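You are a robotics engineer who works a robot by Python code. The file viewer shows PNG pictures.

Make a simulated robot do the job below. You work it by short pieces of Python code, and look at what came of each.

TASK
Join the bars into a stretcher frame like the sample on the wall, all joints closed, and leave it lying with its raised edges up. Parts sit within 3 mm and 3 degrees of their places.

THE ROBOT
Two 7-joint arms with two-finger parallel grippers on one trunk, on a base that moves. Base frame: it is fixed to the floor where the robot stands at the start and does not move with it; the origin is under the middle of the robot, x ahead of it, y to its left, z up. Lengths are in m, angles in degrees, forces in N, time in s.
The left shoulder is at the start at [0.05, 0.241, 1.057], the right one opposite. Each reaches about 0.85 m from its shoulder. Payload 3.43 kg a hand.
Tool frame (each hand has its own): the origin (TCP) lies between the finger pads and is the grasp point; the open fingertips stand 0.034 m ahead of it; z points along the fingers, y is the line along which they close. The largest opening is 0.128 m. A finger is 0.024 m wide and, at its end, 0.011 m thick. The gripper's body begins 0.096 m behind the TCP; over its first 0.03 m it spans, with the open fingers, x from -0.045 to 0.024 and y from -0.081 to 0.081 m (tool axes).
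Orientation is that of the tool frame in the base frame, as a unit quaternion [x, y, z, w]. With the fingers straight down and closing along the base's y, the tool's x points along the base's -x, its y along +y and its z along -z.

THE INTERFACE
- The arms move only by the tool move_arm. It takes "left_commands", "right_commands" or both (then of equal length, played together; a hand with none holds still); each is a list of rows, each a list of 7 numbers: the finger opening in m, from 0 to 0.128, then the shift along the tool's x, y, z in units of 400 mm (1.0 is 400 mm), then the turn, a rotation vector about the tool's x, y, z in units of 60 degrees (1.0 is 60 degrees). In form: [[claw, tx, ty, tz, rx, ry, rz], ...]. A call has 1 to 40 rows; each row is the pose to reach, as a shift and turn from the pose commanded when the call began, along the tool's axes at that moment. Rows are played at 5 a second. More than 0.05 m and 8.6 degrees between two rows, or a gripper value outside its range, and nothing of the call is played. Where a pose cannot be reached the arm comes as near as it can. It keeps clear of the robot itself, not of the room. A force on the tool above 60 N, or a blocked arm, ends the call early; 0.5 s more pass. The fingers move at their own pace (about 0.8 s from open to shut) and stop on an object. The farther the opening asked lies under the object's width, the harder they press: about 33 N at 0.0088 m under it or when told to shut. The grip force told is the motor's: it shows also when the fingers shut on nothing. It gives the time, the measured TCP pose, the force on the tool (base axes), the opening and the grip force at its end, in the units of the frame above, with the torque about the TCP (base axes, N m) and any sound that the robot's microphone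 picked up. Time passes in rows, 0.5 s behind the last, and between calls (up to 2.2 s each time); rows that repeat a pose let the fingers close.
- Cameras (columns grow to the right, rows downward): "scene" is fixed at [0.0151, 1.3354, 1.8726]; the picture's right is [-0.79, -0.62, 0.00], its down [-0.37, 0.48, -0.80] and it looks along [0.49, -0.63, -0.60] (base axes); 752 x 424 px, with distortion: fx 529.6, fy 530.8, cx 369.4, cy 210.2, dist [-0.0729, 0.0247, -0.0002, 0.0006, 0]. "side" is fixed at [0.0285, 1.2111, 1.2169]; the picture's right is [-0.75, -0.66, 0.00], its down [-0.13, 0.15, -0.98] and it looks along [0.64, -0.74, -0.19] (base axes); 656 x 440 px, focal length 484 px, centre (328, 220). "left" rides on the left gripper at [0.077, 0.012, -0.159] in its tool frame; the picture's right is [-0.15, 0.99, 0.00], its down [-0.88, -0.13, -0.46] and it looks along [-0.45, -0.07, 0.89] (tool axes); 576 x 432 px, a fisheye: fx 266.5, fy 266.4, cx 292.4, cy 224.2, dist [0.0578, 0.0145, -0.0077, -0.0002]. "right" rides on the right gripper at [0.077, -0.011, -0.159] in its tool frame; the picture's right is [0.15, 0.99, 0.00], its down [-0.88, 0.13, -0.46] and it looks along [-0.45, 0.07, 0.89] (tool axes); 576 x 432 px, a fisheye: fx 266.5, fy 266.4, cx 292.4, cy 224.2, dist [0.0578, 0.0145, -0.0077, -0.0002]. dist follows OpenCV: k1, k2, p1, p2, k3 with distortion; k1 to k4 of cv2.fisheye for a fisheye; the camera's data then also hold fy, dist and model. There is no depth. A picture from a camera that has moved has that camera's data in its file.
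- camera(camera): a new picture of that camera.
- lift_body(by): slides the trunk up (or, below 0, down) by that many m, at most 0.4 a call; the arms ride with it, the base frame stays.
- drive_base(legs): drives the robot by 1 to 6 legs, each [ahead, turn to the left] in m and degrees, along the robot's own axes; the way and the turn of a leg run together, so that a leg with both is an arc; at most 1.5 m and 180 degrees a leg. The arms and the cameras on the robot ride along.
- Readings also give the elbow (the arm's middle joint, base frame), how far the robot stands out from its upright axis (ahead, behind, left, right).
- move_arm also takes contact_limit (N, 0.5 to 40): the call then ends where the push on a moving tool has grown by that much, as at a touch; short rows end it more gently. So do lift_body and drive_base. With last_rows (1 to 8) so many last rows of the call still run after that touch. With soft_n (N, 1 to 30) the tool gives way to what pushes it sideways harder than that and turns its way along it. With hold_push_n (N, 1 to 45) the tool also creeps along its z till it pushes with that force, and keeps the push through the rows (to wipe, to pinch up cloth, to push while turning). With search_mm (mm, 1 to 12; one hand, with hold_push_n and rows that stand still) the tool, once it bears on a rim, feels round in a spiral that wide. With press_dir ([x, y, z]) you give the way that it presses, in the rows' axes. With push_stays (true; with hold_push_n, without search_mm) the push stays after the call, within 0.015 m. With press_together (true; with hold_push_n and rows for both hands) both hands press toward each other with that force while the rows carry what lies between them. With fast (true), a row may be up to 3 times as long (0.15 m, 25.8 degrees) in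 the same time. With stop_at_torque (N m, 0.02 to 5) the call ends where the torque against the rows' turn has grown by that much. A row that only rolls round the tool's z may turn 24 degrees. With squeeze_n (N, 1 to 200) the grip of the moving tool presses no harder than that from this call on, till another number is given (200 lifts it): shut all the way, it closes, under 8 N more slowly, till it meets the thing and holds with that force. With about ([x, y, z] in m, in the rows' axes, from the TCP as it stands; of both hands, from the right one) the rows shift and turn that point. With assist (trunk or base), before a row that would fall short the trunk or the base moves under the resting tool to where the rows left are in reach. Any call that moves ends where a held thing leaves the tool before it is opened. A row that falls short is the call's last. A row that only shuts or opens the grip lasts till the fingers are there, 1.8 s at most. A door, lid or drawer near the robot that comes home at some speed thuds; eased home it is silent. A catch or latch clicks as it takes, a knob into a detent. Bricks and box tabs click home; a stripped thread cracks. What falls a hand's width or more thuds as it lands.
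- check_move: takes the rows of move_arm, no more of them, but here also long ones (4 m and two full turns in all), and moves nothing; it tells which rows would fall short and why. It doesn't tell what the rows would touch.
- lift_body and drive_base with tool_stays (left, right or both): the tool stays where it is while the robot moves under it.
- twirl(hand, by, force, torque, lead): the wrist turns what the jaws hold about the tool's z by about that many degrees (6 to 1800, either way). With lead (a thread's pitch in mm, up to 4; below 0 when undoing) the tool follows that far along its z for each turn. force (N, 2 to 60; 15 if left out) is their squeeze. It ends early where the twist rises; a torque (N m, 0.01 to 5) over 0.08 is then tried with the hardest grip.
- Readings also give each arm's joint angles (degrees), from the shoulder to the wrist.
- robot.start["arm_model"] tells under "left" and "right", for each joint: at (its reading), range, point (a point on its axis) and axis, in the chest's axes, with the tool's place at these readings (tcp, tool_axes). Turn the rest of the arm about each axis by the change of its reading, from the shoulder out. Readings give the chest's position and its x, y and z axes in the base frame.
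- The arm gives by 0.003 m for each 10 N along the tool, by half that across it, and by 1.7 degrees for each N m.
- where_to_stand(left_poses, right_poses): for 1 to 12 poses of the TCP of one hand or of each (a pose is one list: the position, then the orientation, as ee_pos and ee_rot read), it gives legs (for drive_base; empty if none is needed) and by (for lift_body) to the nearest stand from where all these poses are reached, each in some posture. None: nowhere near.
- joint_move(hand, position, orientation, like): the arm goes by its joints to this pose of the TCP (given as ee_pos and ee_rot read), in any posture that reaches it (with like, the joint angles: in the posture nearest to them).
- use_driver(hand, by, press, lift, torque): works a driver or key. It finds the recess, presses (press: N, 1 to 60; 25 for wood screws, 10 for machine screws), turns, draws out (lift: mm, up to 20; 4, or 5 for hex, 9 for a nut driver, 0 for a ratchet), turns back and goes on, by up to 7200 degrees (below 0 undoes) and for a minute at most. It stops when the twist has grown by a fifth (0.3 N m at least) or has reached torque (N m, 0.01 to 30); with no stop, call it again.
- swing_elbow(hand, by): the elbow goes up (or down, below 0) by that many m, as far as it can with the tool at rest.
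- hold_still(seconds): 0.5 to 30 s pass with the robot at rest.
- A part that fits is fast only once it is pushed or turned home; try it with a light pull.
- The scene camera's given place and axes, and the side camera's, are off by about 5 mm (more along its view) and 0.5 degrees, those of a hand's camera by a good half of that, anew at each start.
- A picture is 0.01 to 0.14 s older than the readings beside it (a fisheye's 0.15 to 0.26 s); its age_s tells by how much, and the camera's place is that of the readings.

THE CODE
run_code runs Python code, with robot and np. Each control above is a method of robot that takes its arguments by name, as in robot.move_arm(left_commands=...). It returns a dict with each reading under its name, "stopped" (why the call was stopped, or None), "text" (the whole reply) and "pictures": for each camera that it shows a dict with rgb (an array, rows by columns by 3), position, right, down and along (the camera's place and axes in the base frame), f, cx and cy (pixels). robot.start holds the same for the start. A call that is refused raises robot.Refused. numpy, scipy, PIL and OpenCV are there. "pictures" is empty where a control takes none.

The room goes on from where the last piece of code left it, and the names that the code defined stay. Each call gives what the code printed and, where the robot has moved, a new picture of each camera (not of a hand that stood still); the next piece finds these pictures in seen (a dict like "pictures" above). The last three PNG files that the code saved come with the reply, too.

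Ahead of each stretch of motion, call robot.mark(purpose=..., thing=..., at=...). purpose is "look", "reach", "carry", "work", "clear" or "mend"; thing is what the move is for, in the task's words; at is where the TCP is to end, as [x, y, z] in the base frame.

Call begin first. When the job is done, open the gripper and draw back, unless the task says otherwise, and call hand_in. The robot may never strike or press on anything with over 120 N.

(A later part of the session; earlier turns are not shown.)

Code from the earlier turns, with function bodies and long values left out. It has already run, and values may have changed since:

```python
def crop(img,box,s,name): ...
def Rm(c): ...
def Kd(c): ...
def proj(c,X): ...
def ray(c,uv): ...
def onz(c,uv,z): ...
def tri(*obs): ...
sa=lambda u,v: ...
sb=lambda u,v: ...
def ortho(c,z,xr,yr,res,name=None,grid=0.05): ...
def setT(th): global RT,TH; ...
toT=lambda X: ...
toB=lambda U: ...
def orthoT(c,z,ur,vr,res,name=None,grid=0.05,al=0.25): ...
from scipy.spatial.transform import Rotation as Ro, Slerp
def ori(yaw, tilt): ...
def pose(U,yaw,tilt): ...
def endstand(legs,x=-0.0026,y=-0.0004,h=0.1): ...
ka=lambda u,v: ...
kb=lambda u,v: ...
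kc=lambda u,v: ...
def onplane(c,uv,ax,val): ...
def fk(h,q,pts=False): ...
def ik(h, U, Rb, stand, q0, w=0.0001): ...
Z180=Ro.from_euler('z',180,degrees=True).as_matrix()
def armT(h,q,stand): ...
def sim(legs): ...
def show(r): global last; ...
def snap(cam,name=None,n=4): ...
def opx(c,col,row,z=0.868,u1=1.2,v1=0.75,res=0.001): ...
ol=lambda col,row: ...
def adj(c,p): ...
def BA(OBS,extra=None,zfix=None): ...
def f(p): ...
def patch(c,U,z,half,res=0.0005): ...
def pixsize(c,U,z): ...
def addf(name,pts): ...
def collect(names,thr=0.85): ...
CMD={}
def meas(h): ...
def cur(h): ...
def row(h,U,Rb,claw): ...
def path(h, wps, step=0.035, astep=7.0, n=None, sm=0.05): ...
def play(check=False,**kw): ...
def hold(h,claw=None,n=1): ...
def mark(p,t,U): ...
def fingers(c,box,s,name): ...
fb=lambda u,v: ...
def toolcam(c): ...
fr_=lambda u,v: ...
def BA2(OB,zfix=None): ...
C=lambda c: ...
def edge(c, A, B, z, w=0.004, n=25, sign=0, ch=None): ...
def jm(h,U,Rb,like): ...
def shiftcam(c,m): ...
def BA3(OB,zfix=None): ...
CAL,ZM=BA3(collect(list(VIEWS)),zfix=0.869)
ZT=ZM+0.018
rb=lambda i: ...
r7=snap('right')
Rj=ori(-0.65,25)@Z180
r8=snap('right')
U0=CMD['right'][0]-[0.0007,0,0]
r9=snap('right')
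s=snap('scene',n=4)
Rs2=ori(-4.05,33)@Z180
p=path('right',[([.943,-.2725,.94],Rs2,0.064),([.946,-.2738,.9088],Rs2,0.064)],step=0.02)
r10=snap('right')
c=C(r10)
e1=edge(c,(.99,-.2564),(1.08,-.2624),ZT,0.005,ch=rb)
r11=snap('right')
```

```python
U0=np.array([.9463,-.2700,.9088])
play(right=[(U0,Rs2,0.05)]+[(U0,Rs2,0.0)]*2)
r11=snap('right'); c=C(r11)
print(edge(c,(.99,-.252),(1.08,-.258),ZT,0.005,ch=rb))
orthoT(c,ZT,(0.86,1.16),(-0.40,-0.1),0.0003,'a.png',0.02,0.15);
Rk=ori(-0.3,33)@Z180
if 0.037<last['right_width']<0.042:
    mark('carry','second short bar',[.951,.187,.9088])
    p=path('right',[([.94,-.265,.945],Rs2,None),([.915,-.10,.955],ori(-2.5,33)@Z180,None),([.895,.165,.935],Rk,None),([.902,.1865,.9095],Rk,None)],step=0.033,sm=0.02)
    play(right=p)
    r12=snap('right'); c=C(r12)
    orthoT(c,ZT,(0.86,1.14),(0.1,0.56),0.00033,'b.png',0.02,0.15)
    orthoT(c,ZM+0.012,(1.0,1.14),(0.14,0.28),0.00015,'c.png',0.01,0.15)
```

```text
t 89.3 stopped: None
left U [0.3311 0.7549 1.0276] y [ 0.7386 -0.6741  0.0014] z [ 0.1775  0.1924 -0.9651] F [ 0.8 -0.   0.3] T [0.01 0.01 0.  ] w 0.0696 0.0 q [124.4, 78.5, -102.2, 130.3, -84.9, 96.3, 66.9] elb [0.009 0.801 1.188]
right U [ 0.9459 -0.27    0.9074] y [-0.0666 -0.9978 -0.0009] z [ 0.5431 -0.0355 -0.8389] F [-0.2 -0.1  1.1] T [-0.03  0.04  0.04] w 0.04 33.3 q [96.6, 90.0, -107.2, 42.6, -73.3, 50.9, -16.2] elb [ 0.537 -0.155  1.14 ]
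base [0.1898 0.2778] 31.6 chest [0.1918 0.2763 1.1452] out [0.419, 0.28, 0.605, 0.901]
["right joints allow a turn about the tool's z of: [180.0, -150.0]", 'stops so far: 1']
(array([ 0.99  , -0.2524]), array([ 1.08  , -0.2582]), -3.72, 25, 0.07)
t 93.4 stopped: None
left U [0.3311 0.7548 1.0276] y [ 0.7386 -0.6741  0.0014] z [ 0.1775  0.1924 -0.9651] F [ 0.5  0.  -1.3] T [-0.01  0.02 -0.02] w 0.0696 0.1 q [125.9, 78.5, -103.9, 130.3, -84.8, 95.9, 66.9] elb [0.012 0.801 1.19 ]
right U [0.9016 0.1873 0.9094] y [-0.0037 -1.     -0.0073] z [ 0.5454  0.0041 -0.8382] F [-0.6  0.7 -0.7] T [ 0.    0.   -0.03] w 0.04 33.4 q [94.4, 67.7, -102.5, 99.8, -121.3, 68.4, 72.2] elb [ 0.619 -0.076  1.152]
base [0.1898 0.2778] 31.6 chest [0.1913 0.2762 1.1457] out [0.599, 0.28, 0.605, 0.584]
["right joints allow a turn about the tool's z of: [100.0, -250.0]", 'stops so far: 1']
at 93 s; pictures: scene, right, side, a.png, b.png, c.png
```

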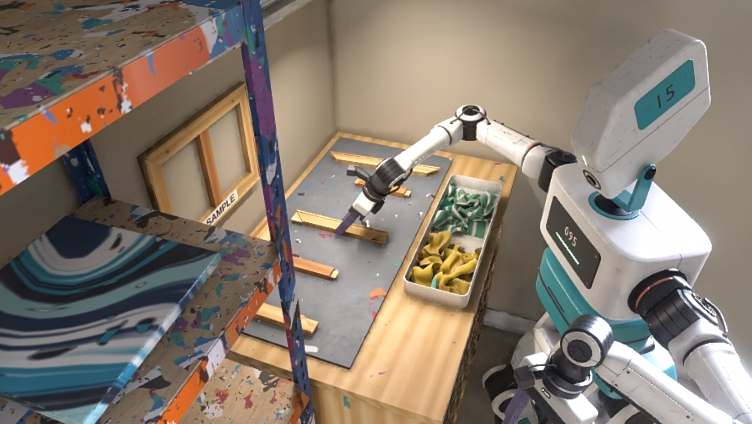

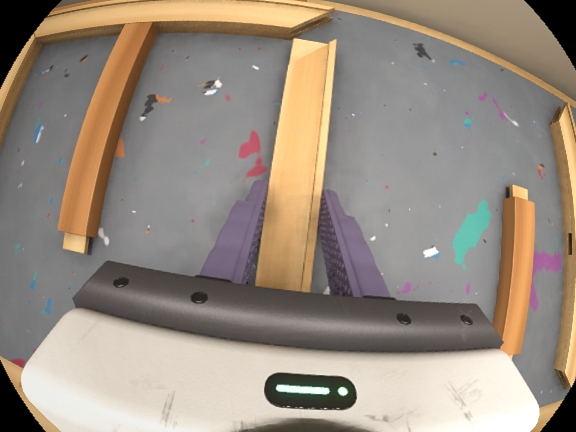

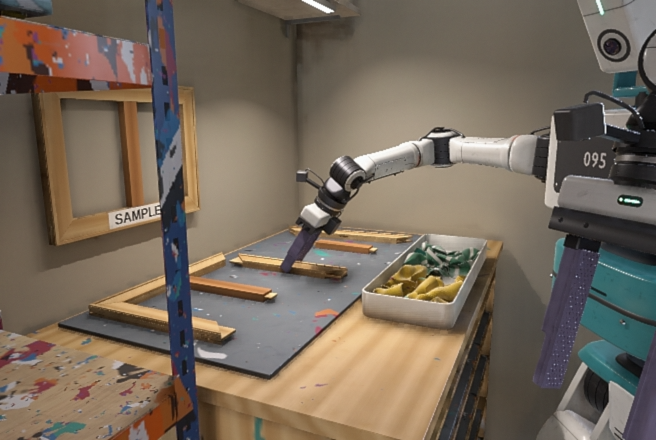

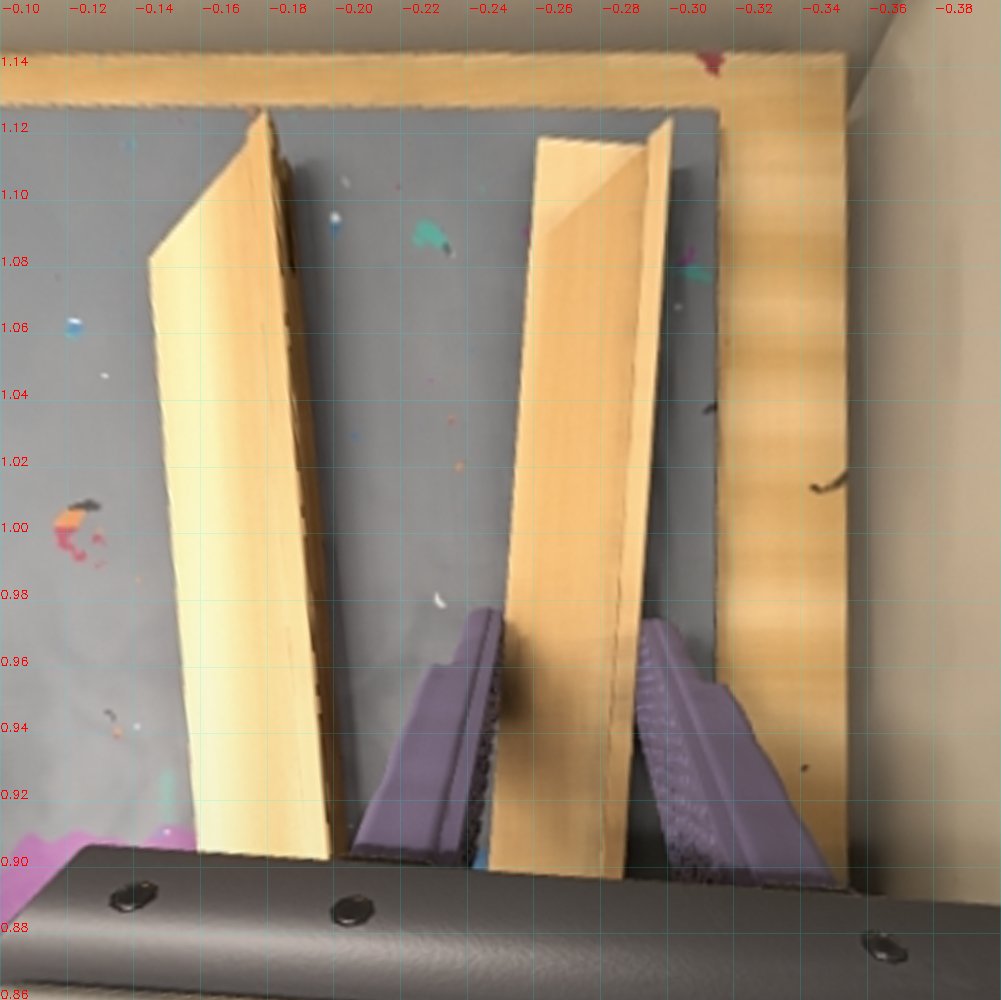

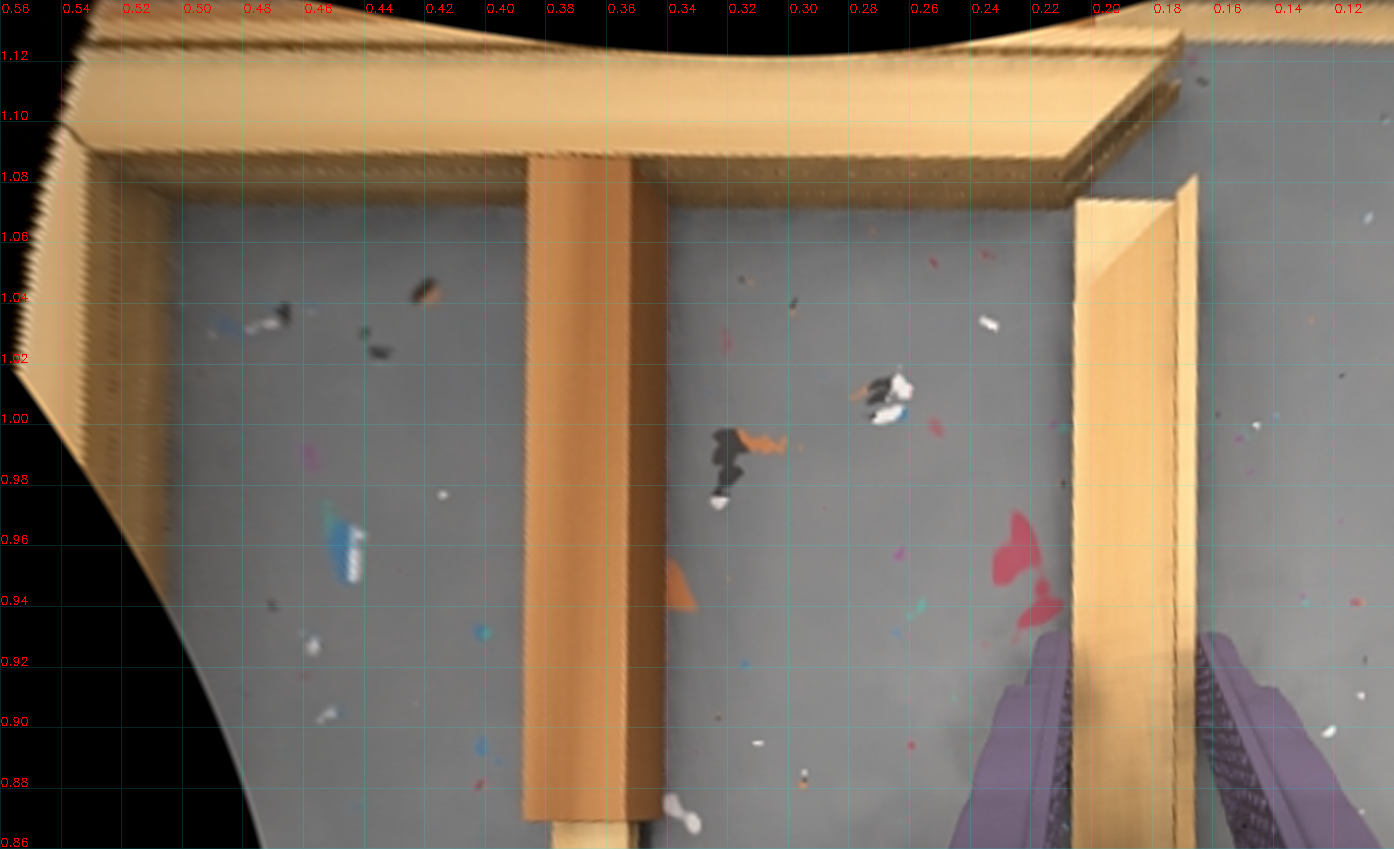

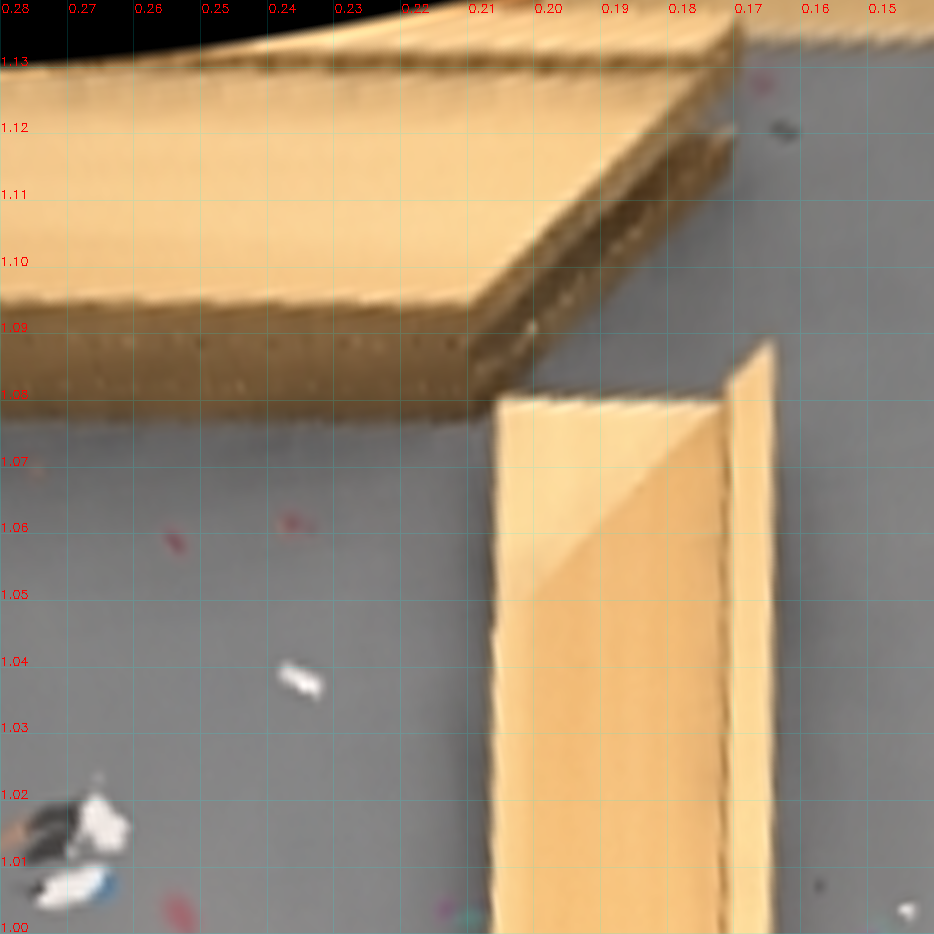

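```python
print('L1',edge(c,(1.088,.215),(1.089,.34),ZT,0.003),edge(c,(1.089,.39),(1.09,.52),ZT,0.003)); print('B',edge(c,(.875,.3875),(1.06,.386),ZT,ch=rb),edge(c,(.875,.3535),(1.06,.352),ZT,0.003)); print('S2',edge(c,(.94,.206),(1.04,.2055),ZT,0.003),edge(c,(.94,.165),(1.07,.165),ZT+.003,0.003))
def rollu(Rb,deg): return RT@Ro.from_euler('x',deg,degrees=True).as_matrix()@RT.T@Rb
Rk=rollu(ori(-0.2,32.95)@Z180,-0.3)
mark('work','second short bar',[.95,.19,.9083])
p=[(np.array([u,v,.9083]),Rk,0) for u,v in [(.9035,.189),(.906,.1897),(.909,.1897),(.913,.1897),(.918,.1897),(.923,.1897),(.928,.1897),(.933,.1897),(.938,.1897),(.943,.1897),(.947,.1897),(.9495,.1897)]]
play(right=p,contact_limit=5)
r13=snap('right'); c=C(r13)
orthoT(c,ZT,(0.86,1.14),(0.1,0.6),0.00036,'b.png',0.02,0.15)
orthoT(c,ZT,(1.0,1.14),(0.14,0.28),0.00015,'c.png',0.01,0.15)
print('L1',edge(c,(1.088,.215),(1.089,.34),ZT,0.003),edge(c,(1.089,.39),(1.09,.52),ZT,0.003)); print('B',edge(c,(.895,.3875),(1.06,.386),ZT,ch=rb),edge(c,(.895,.3535),(1.06,.352),ZT,0.003)); print('S2',edge(c,(.985,.209),(1.07,.209),ZT,0.003),edge(c,(.985,.168),(1.11,.168),ZT+.003,0.003))
```

```text
L1 (array([1.0881, 0.215 ]), array([1.0888, 0.34  ]), 89.69, 24, 0.1) (array([1.0895, 0.39  ]), array([1.0901, 0.52  ]), 89.7, 21, 0.22)
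B (array([0.875 , 0.3878]), array([1.06 , 0.386]), -0.54, 24, 0.25) (array([0.875 , 0.3537]), array([1.06  , 0.3522]), -0.47, 25, 0.08)
S2 (array([0.94  , 0.2061]), array([1.04  , 0.2058]), -0.18, 25, 0.12) (array([0.94 , 0.166]), array([1.07  , 0.1656]), -0.19, 25, 0.08)
t 96.1 stopped: None
left U [0.3311 0.7549 1.0276] y [ 0.7386 -0.6741  0.0014] z [ 0.1775  0.1924 -0.9651] F [0.5 0.6 0.5] T [0.01 0.02 0.  ] w 0.0696 0.0 q [125.8, 78.5, -103.9, 130.3, -84.8, 95.9, 66.9] elb [0.012 0.801 1.19 ]
right U [0.9492 0.1893 0.9093] y [-0.004  -1.      0.0009] z [ 0.5444 -0.0029 -0.8389] F [-0.1  0.2  0.4] T [ 0.02 -0.1   0.03] w 0.04 33.1 q [94.5, 61.8, -103.4, 86.5, -117.4, 64.2, 65.3] elb [ 0.636 -0.043  1.156]
base [0.1898 0.2778] 31.6 chest [0.1912 0.2763 1.1457] out [0.641, 0.28, 0.605, 0.568]
["right joints allow a turn about the tool's z of: [110.0, -240.0]", 'stops so far: 1']
L1 (array([1.0902, 0.215 ]), array([1.0907, 0.34  ]), 89.75, 25, 0.09) (array([1.0911, 0.39  ]), array([1.0918, 0.52  ]), 89.69, 25, 0.19)
B (array([0.895 , 0.3857]), array([1.06  , 0.3844]), -0.45, 23, 0.17) (array([0.895 , 0.3522]), array([1.06  , 0.3507]), -0.51, 25, 0.09)
S2 (array([0.985 , 0.2094]), array([1.07  , 0.2093]), -0.09, 25, 0.13) (array([0.985 , 0.1697]), array([1.11  , 0.1695]), -0.12, 25, 0.1)
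at 96 s; pictures: scene, right, side, b.png, c.png
```

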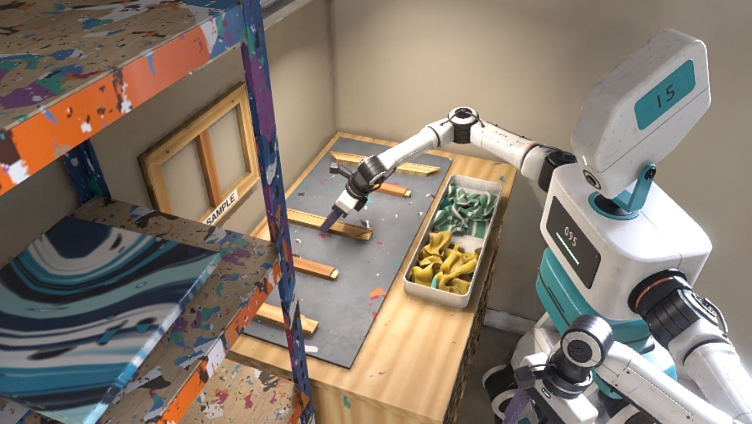

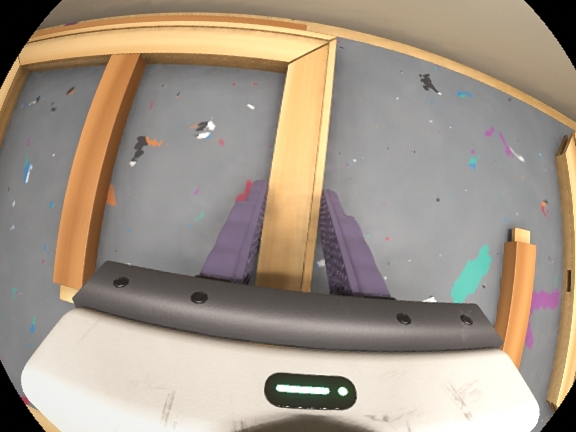

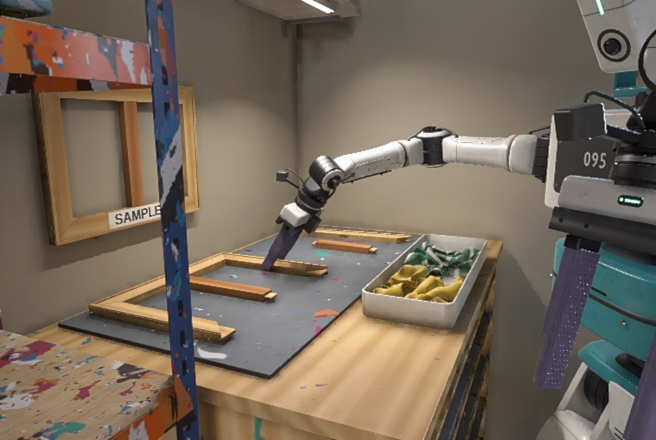

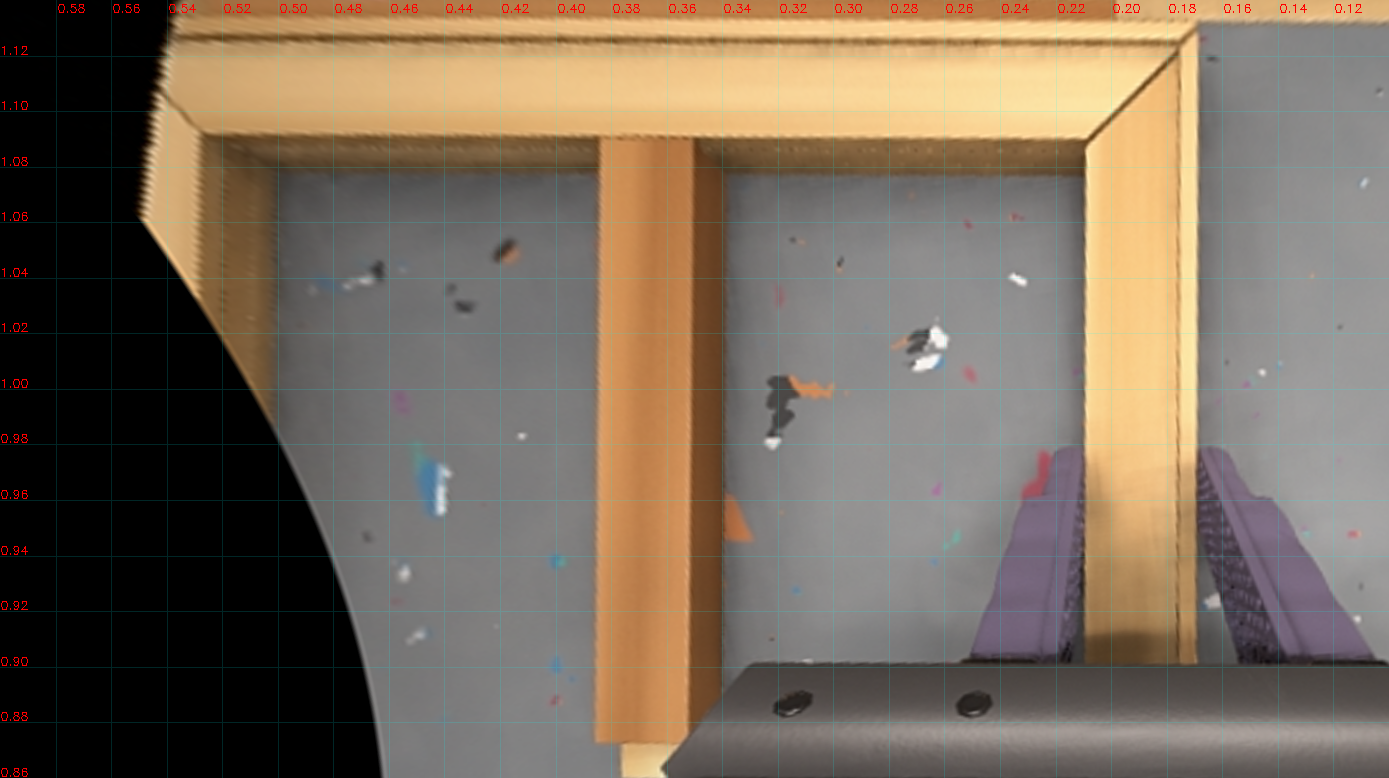

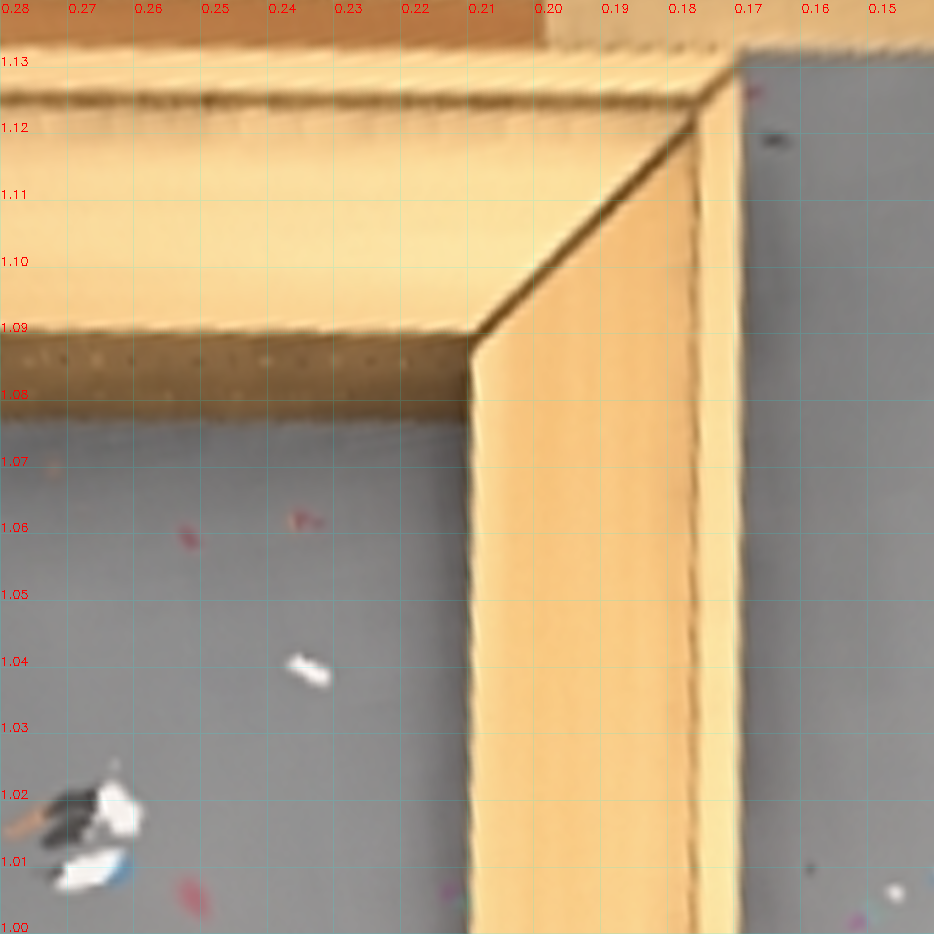

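```python
p=[(np.array([u,v,.9083]),Rk,0) for u,v in [(.9508,.1893),(.952,.189),(.9527,.189),(.9527,.189)]]
play(right=p,contact_limit=5)
r14=snap('right'); c=C(r14)
orthoT(c,ZT,(0.86,1.14),(0.1,0.6),0.00036,'b.png',0.02,0.15)
orthoT(c,ZT,(1.0,1.14),(0.14,0.28),0.00015,'c.png',0.01,0.15)
print('L1',edge(c,(1.089,.215),(1.09,.34),ZT,0.003),edge(c,(1.09,.39),(1.091,.52),ZT,0.003)); print('B',edge(c,(.895,.3865),(1.06,.385),ZT,ch=rb),edge(c,(.895,.3525),(1.06,.351),ZT,0.003)); print('S2',edge(c,(.99,.209),(1.07,.209),ZT,0.003),edge(c,(.99,.168),(1.11,.168),ZT+.003,0.003))
```

```text
t 97.4 stopped: stopped in row 4 (right hand): the force on the tool changed by as much as was asked; the commanded pose now lies on the row's line, as far along as the tool got
left U [0.331  0.7548 1.0276] y [ 0.7386 -0.6741  0.0014] z [ 0.1775  0.1924 -0.9651] F [-0.1 -0.7 -0.5] T [ 0.01 -0.01 -0.01] w 0.0696 0.1 q [125.9, 78.5, -103.9, 130.3, -84.8, 95.9, 66.9] elb [0.012 0.801 1.19 ]
right U [0.9495 0.1895 0.9085] y [-0.004  -1.      0.0009] z [ 0.5444 -0.0029 -0.8389] F [-1.2  0.1 -0.5] T [-0.01  0.01  0.05] w 0.04 32.4 q [94.5, 61.8, -103.3, 86.3, -117.3, 64.2, 65.1] elb [ 0.636 -0.043  1.156]
base [0.1899 0.2778] 31.6 chest [0.1912 0.2763 1.1457] out [0.641, 0.28, 0.605, 0.568]
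["right joints allow a turn about the tool's z of: [110.0, -240.0]", 'stops so far: 1', "stopped in row 4 (right hand): the force on the tool changed by as much as was asked; the commanded pose now lies on the row's line, as far along as the tool got"]
L1 (array([1.0868, 0.215 ]), array([1.0878, 0.34  ]), 89.52, 25, 0.09) (array([1.088, 0.39 ]), array([1.089, 0.52 ]), 89.6, 23, 0.15)
B (array([0.895 , 0.3871]), array([1.06  , 0.3856]), -0.52, 25, 0.22) (array([0.895 , 0.3533]), array([1.06  , 0.3517]), -0.55, 25, 0.09)
S2 (array([0.99  , 0.2089]), array([1.07  , 0.2088]), -0.14, 25, 0.13) (array([0.99  , 0.1691]), array([1.11  , 0.1688]), -0.13, 25, 0.11)
at 97 s; pictures: scene, side, b.png, c.png
```

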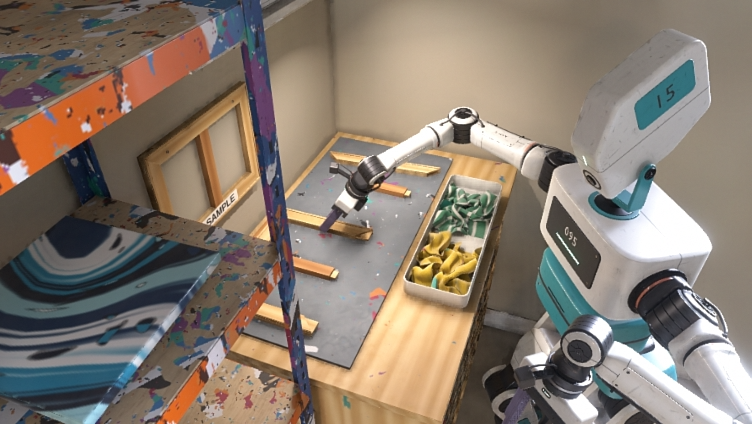

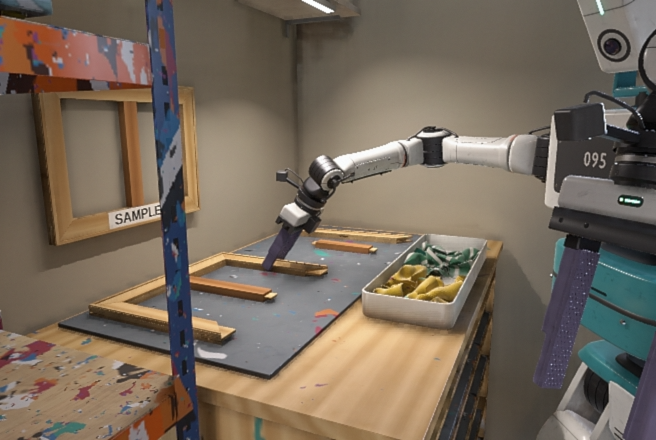

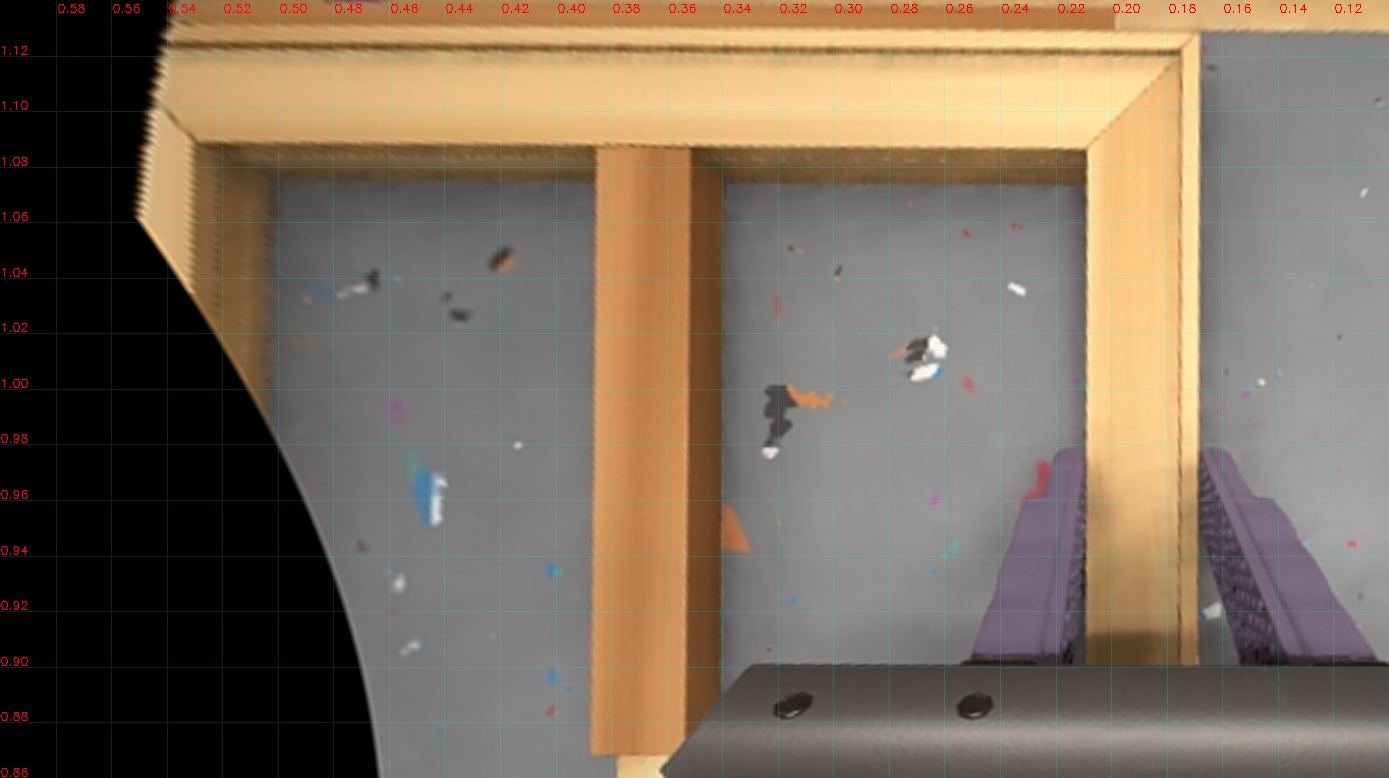

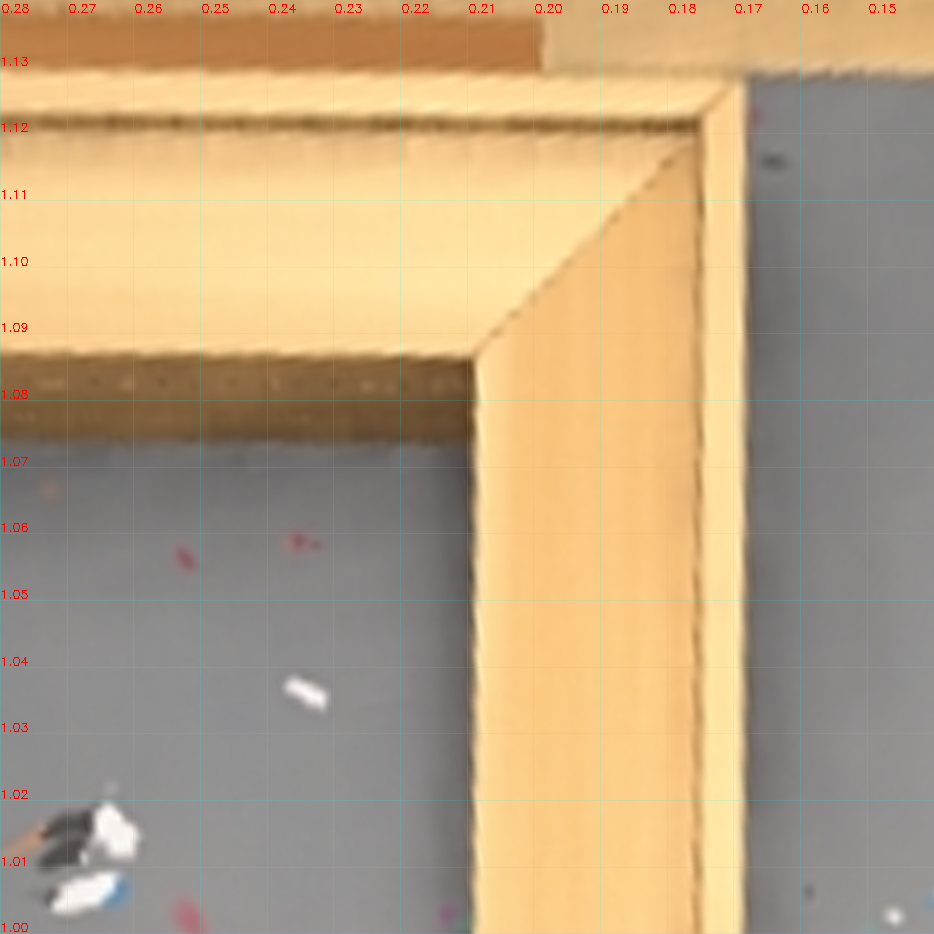

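```python
U0=np.array([.9515,.189,.9083]); CMD['right']=(U0,Rk)
mark('clear','second short bar',U0+[-.015,0,.045])
play(right=[(U0,Rk,0.06)]*2)
r15=snap('right')
mark('reach','second long bar',[.879,-.181,.906])
Rl2=ori(4.4,0)@Z180
p=path('right',[(U0+[-.015,0,.045],Rk,0.064),([.88,-.05,.975],ori(3,8)@Z180,0.07),([.877,-.181,.95],Rl2,0.07)],step=0.04,sm=0.03)
play(True,right=p+[(np.array([.879,-.181,.906]),Rl2,0.064),(np.array([.87,-.17,.95]),Rl2,0.064),(np.array([.85,.12,.95]),ori(-45,0)@Z180,0.064),(np.array([.80,.415,.906]),ori(-90.5,0)@Z180,0.064),(np.array([.853,.415,.906]),ori(-90.5,0)@Z180,0.064)])
play(right=p)
r16=snap('right'); c=C(r16)
orthoT(c,ZT,(0.7,1.06),(-0.32,0.0),0.00033,'a.png',0.02,0.15);
print(edge(c,(.90,-.1595),(1.02,-.15),ZT,0.006,ch=rb),edge(c,(.90,-.1995),(1.02,-.19),ZT+.003,0.006,ch=rb))
c=C(r15);print('L1',edge(c,(1.089,.215),(1.09,.34),ZT,0.003)); print('B',edge(c,(.895,.3865),(1.06,.385),ZT,ch=rb),edge(c,(.895,.3525),(1.06,.351),ZT,0.003)); print('S2',edge(c,(.91,.209),(1.07,.209),ZT,0.003),edge(c,(.91,.168),(1.11,.168),ZT+.003,0.003))
```

```text
t 98.3 stopped: None
left U [0.331  0.7548 1.0276] y [ 0.7386 -0.6741  0.0014] z [ 0.1775  0.1924 -0.9651] F [-1.2  0.7  0.9] T [ 0.   -0.02  0.05] w 0.0696 0.1 q [125.9, 78.5, -103.9, 130.3, -84.8, 95.9, 66.9] elb [0.012 0.801 1.19 ]
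right U [0.9495 0.1895 0.9085] y [-0.004  -1.      0.0009] z [ 0.5444 -0.0029 -0.8389] F [0.1 0.7 0.1] T [0.   0.04 0.  ] w 0.0598 0.2 q [94.5, 61.8, -103.3, 86.4, -117.3, 64.2, 65.1] elb [ 0.636 -0.043  1.156]
base [0.1898 0.2778] 31.6 chest [0.1912 0.2763 1.1458] out [0.647, 0.28, 0.605, 0.568]
["right joints allow a turn about the tool's z of: [110.0, -240.0]", 'stops so far: 1']
18 every row is in reach
t 101.3 stopped: None
left U [0.331  0.7547 1.0277] y [ 0.7386 -0.6741  0.0014] z [ 0.1775  0.1924 -0.9651] F [-0.7  0.1  0.4] T [ 0.01 -0.03 -0.02] w 0.0696 0.1 q [125.9, 78.5, -103.9, 130.3, -84.8, 95.9, 66.9] elb [0.012 0.801 1.19 ]
right U [ 0.8749 -0.1813  0.9484] y [ 0.0733 -0.9973 -0.0075] z [ 0.0029  0.0077 -1.    ] F [-0.1 -0.2  0.5] T [0.02 0.   0.02] w 0.0696 0.0 q [99.5, 79.3, -92.9, 39.6, -93.4, 95.4, -12.7] elb [ 0.581 -0.116  1.156]
base [0.1898 0.2778] 31.6 chest [0.1912 0.2762 1.1458] out [0.439, 0.28, 0.605, 0.817]
["right joints allow a turn about the tool's z of: [180.0, -160.0]", 'stops so far: 1']
(array([ 0.9002, -0.1618]), array([ 1.0202, -0.1525]), 4.44, 24, 0.11) (array([ 0.9003, -0.2028]), array([ 1.0202, -0.1929]), 4.74, 25, 0.07)
L1 (array([1.0868, 0.215 ]), array([1.0878, 0.34  ]), 89.55, 25, 0.1)
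B (array([0.895 , 0.3873]), array([1.06  , 0.3858]), -0.54, 24, 0.17) (array([0.895 , 0.3534]), array([1.06  , 0.3518]), -0.55, 25, 0.09)
S2 (array([0.91  , 0.2091]), array([1.07  , 0.2089]), -0.08, 23, 0.12) (array([0.91  , 0.1694]), array([1.11  , 0.1687]), -0.21, 24, 0.12)
at 101 s; pictures: scene, right, side, a.png
```

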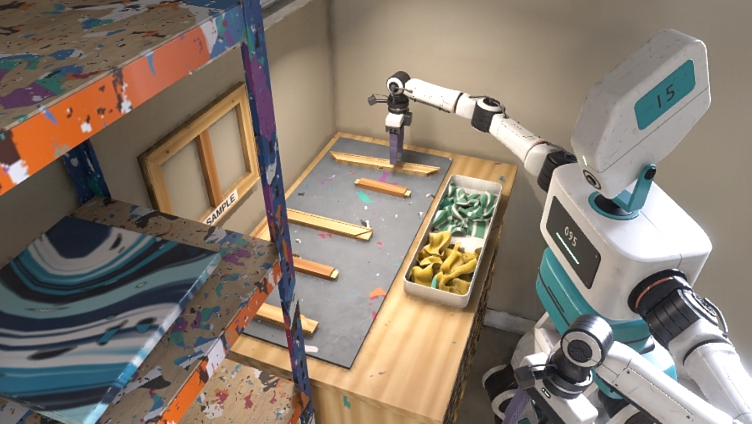

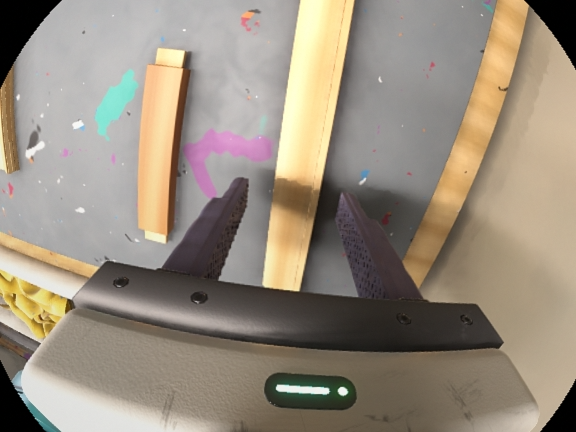

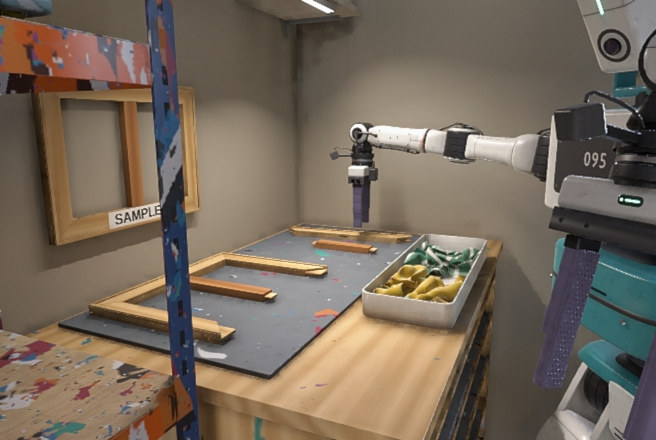

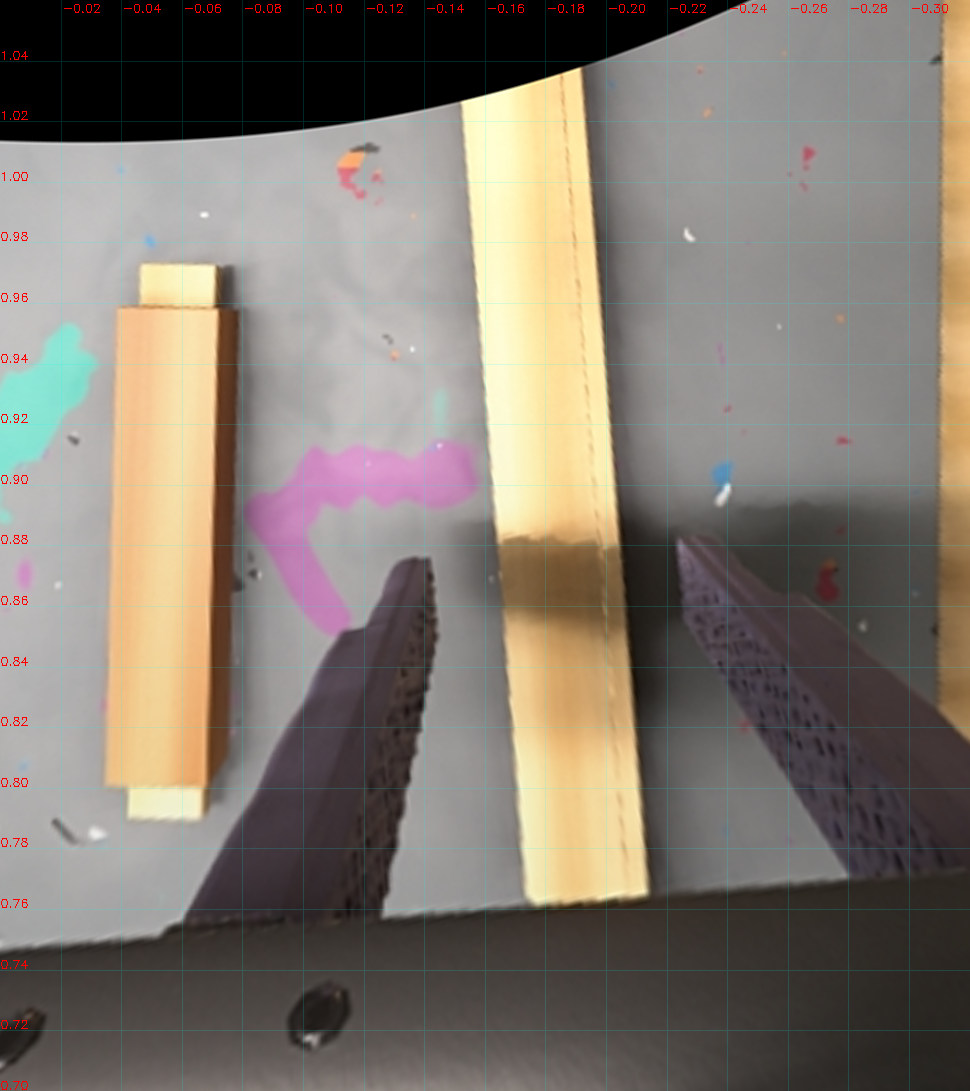

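```python
Rl2=rollu(ori(4.45,0)@Z180,-0.25)
play(right=path('right',[([.880,-.1825,.9065],Rl2,0.062)],step=0.022))
r17=snap('right'); c=C(r17)
e1=edge(c,(.90,-.1605),(.99,-.1535),ZT,0.006,ch=rb);e2=edge(c,(.90,-.2005),(.99,-.1935),ZT+.003,0.006,ch=rb);print(e1,e2)
Um=meas('right')[0]; vc=(e1[0][1]+e2[0][1])/2-0.08*(0.90-Um[0]); dv=vc-Um[1]; print('off',dv)
if abs(dv)<0.005 and e1[4]<0.3 and not last['stopped']:
    U0=CMD['right'][0]+[0,dv,0]
    play(right=[(U0,Rl2,0.048)]+[(U0,Rl2,0.0)]*2)
r18=snap('right',n=6)
orthoT(C(r18),ZT,(0.78,1.06),(-0.32,0.0),0.0003,'a.png',0.02,0.15);
```

```text
t 102.6 stopped: None
left U [0.3311 0.7549 1.0276] y [ 0.7386 -0.6741  0.0014] z [ 0.1775  0.1924 -0.9651] F [ 0.7 -0.4 -0.4] T [-0.06 -0.01  0.02] w 0.0696 0.0 q [125.9, 78.5, -103.9, 130.3, -84.8, 95.9, 66.9] elb [0.012 0.801 1.19 ]
right U [ 0.8789 -0.1833  0.9054] y [ 0.0753 -0.9972  0.0047] z [ 0.0035 -0.0044 -1.    ] F [-0.2  0.7  0. ] T [-0.04 -0.01  0.  ] w 0.0636 0.2 q [91.9, 78.9, -94.1, 39.0, -88.2, 88.7, -12.8] elb [ 0.583 -0.116  1.151]
base [0.1898 0.2778] 31.6 chest [0.1912 0.2763 1.1458] out [0.443, 0.28, 0.605, 0.819]
["right joints allow a turn about the tool's z of: [180.0, -160.0]", 'stops so far: 1']
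(array([ 0.8999, -0.1595]), array([ 0.9899, -0.1525]), 4.43, 25, 0.12) (array([ 0.9   , -0.2005]), array([ 0.99  , -0.1931]), 4.7, 25, 0.05)
off 0.0015929506770107904
t 104.0 stopped: None
left U [0.3311 0.7548 1.0276] y [ 0.7386 -0.6741  0.0014] z [ 0.1775  0.1924 -0.9651] F [-0.4 -1.4  0.2] T [ 0.02 -0.02 -0.04] w 0.0696 0.1 q [125.9, 78.5, -103.9, 130.3, -84.8, 95.9, 66.9] elb [0.012 0.801 1.19 ]
right U [ 0.8783 -0.1815  0.9066] y [ 0.0733 -0.9973  0.0027] z [ 0.0038 -0.0024 -1.    ] F [-1.1  0.6  0.1] T [ 0.06 -0.12  0.04] w 0.0396 32.7 q [91.8, 79.2, -94.0, 39.8, -88.2, 88.7, -12.2] elb [ 0.584 -0.119  1.147]
base [0.1898 0.2778] 31.6 chest [0.1912 0.2763 1.1458] out [0.443, 0.28, 0.605, 0.817]
["right joints allow a turn about the tool's z of: [180.0, -160.0]", 'stops so far: 1']
at 104 s; pictures: scene, right, side, a.png
```

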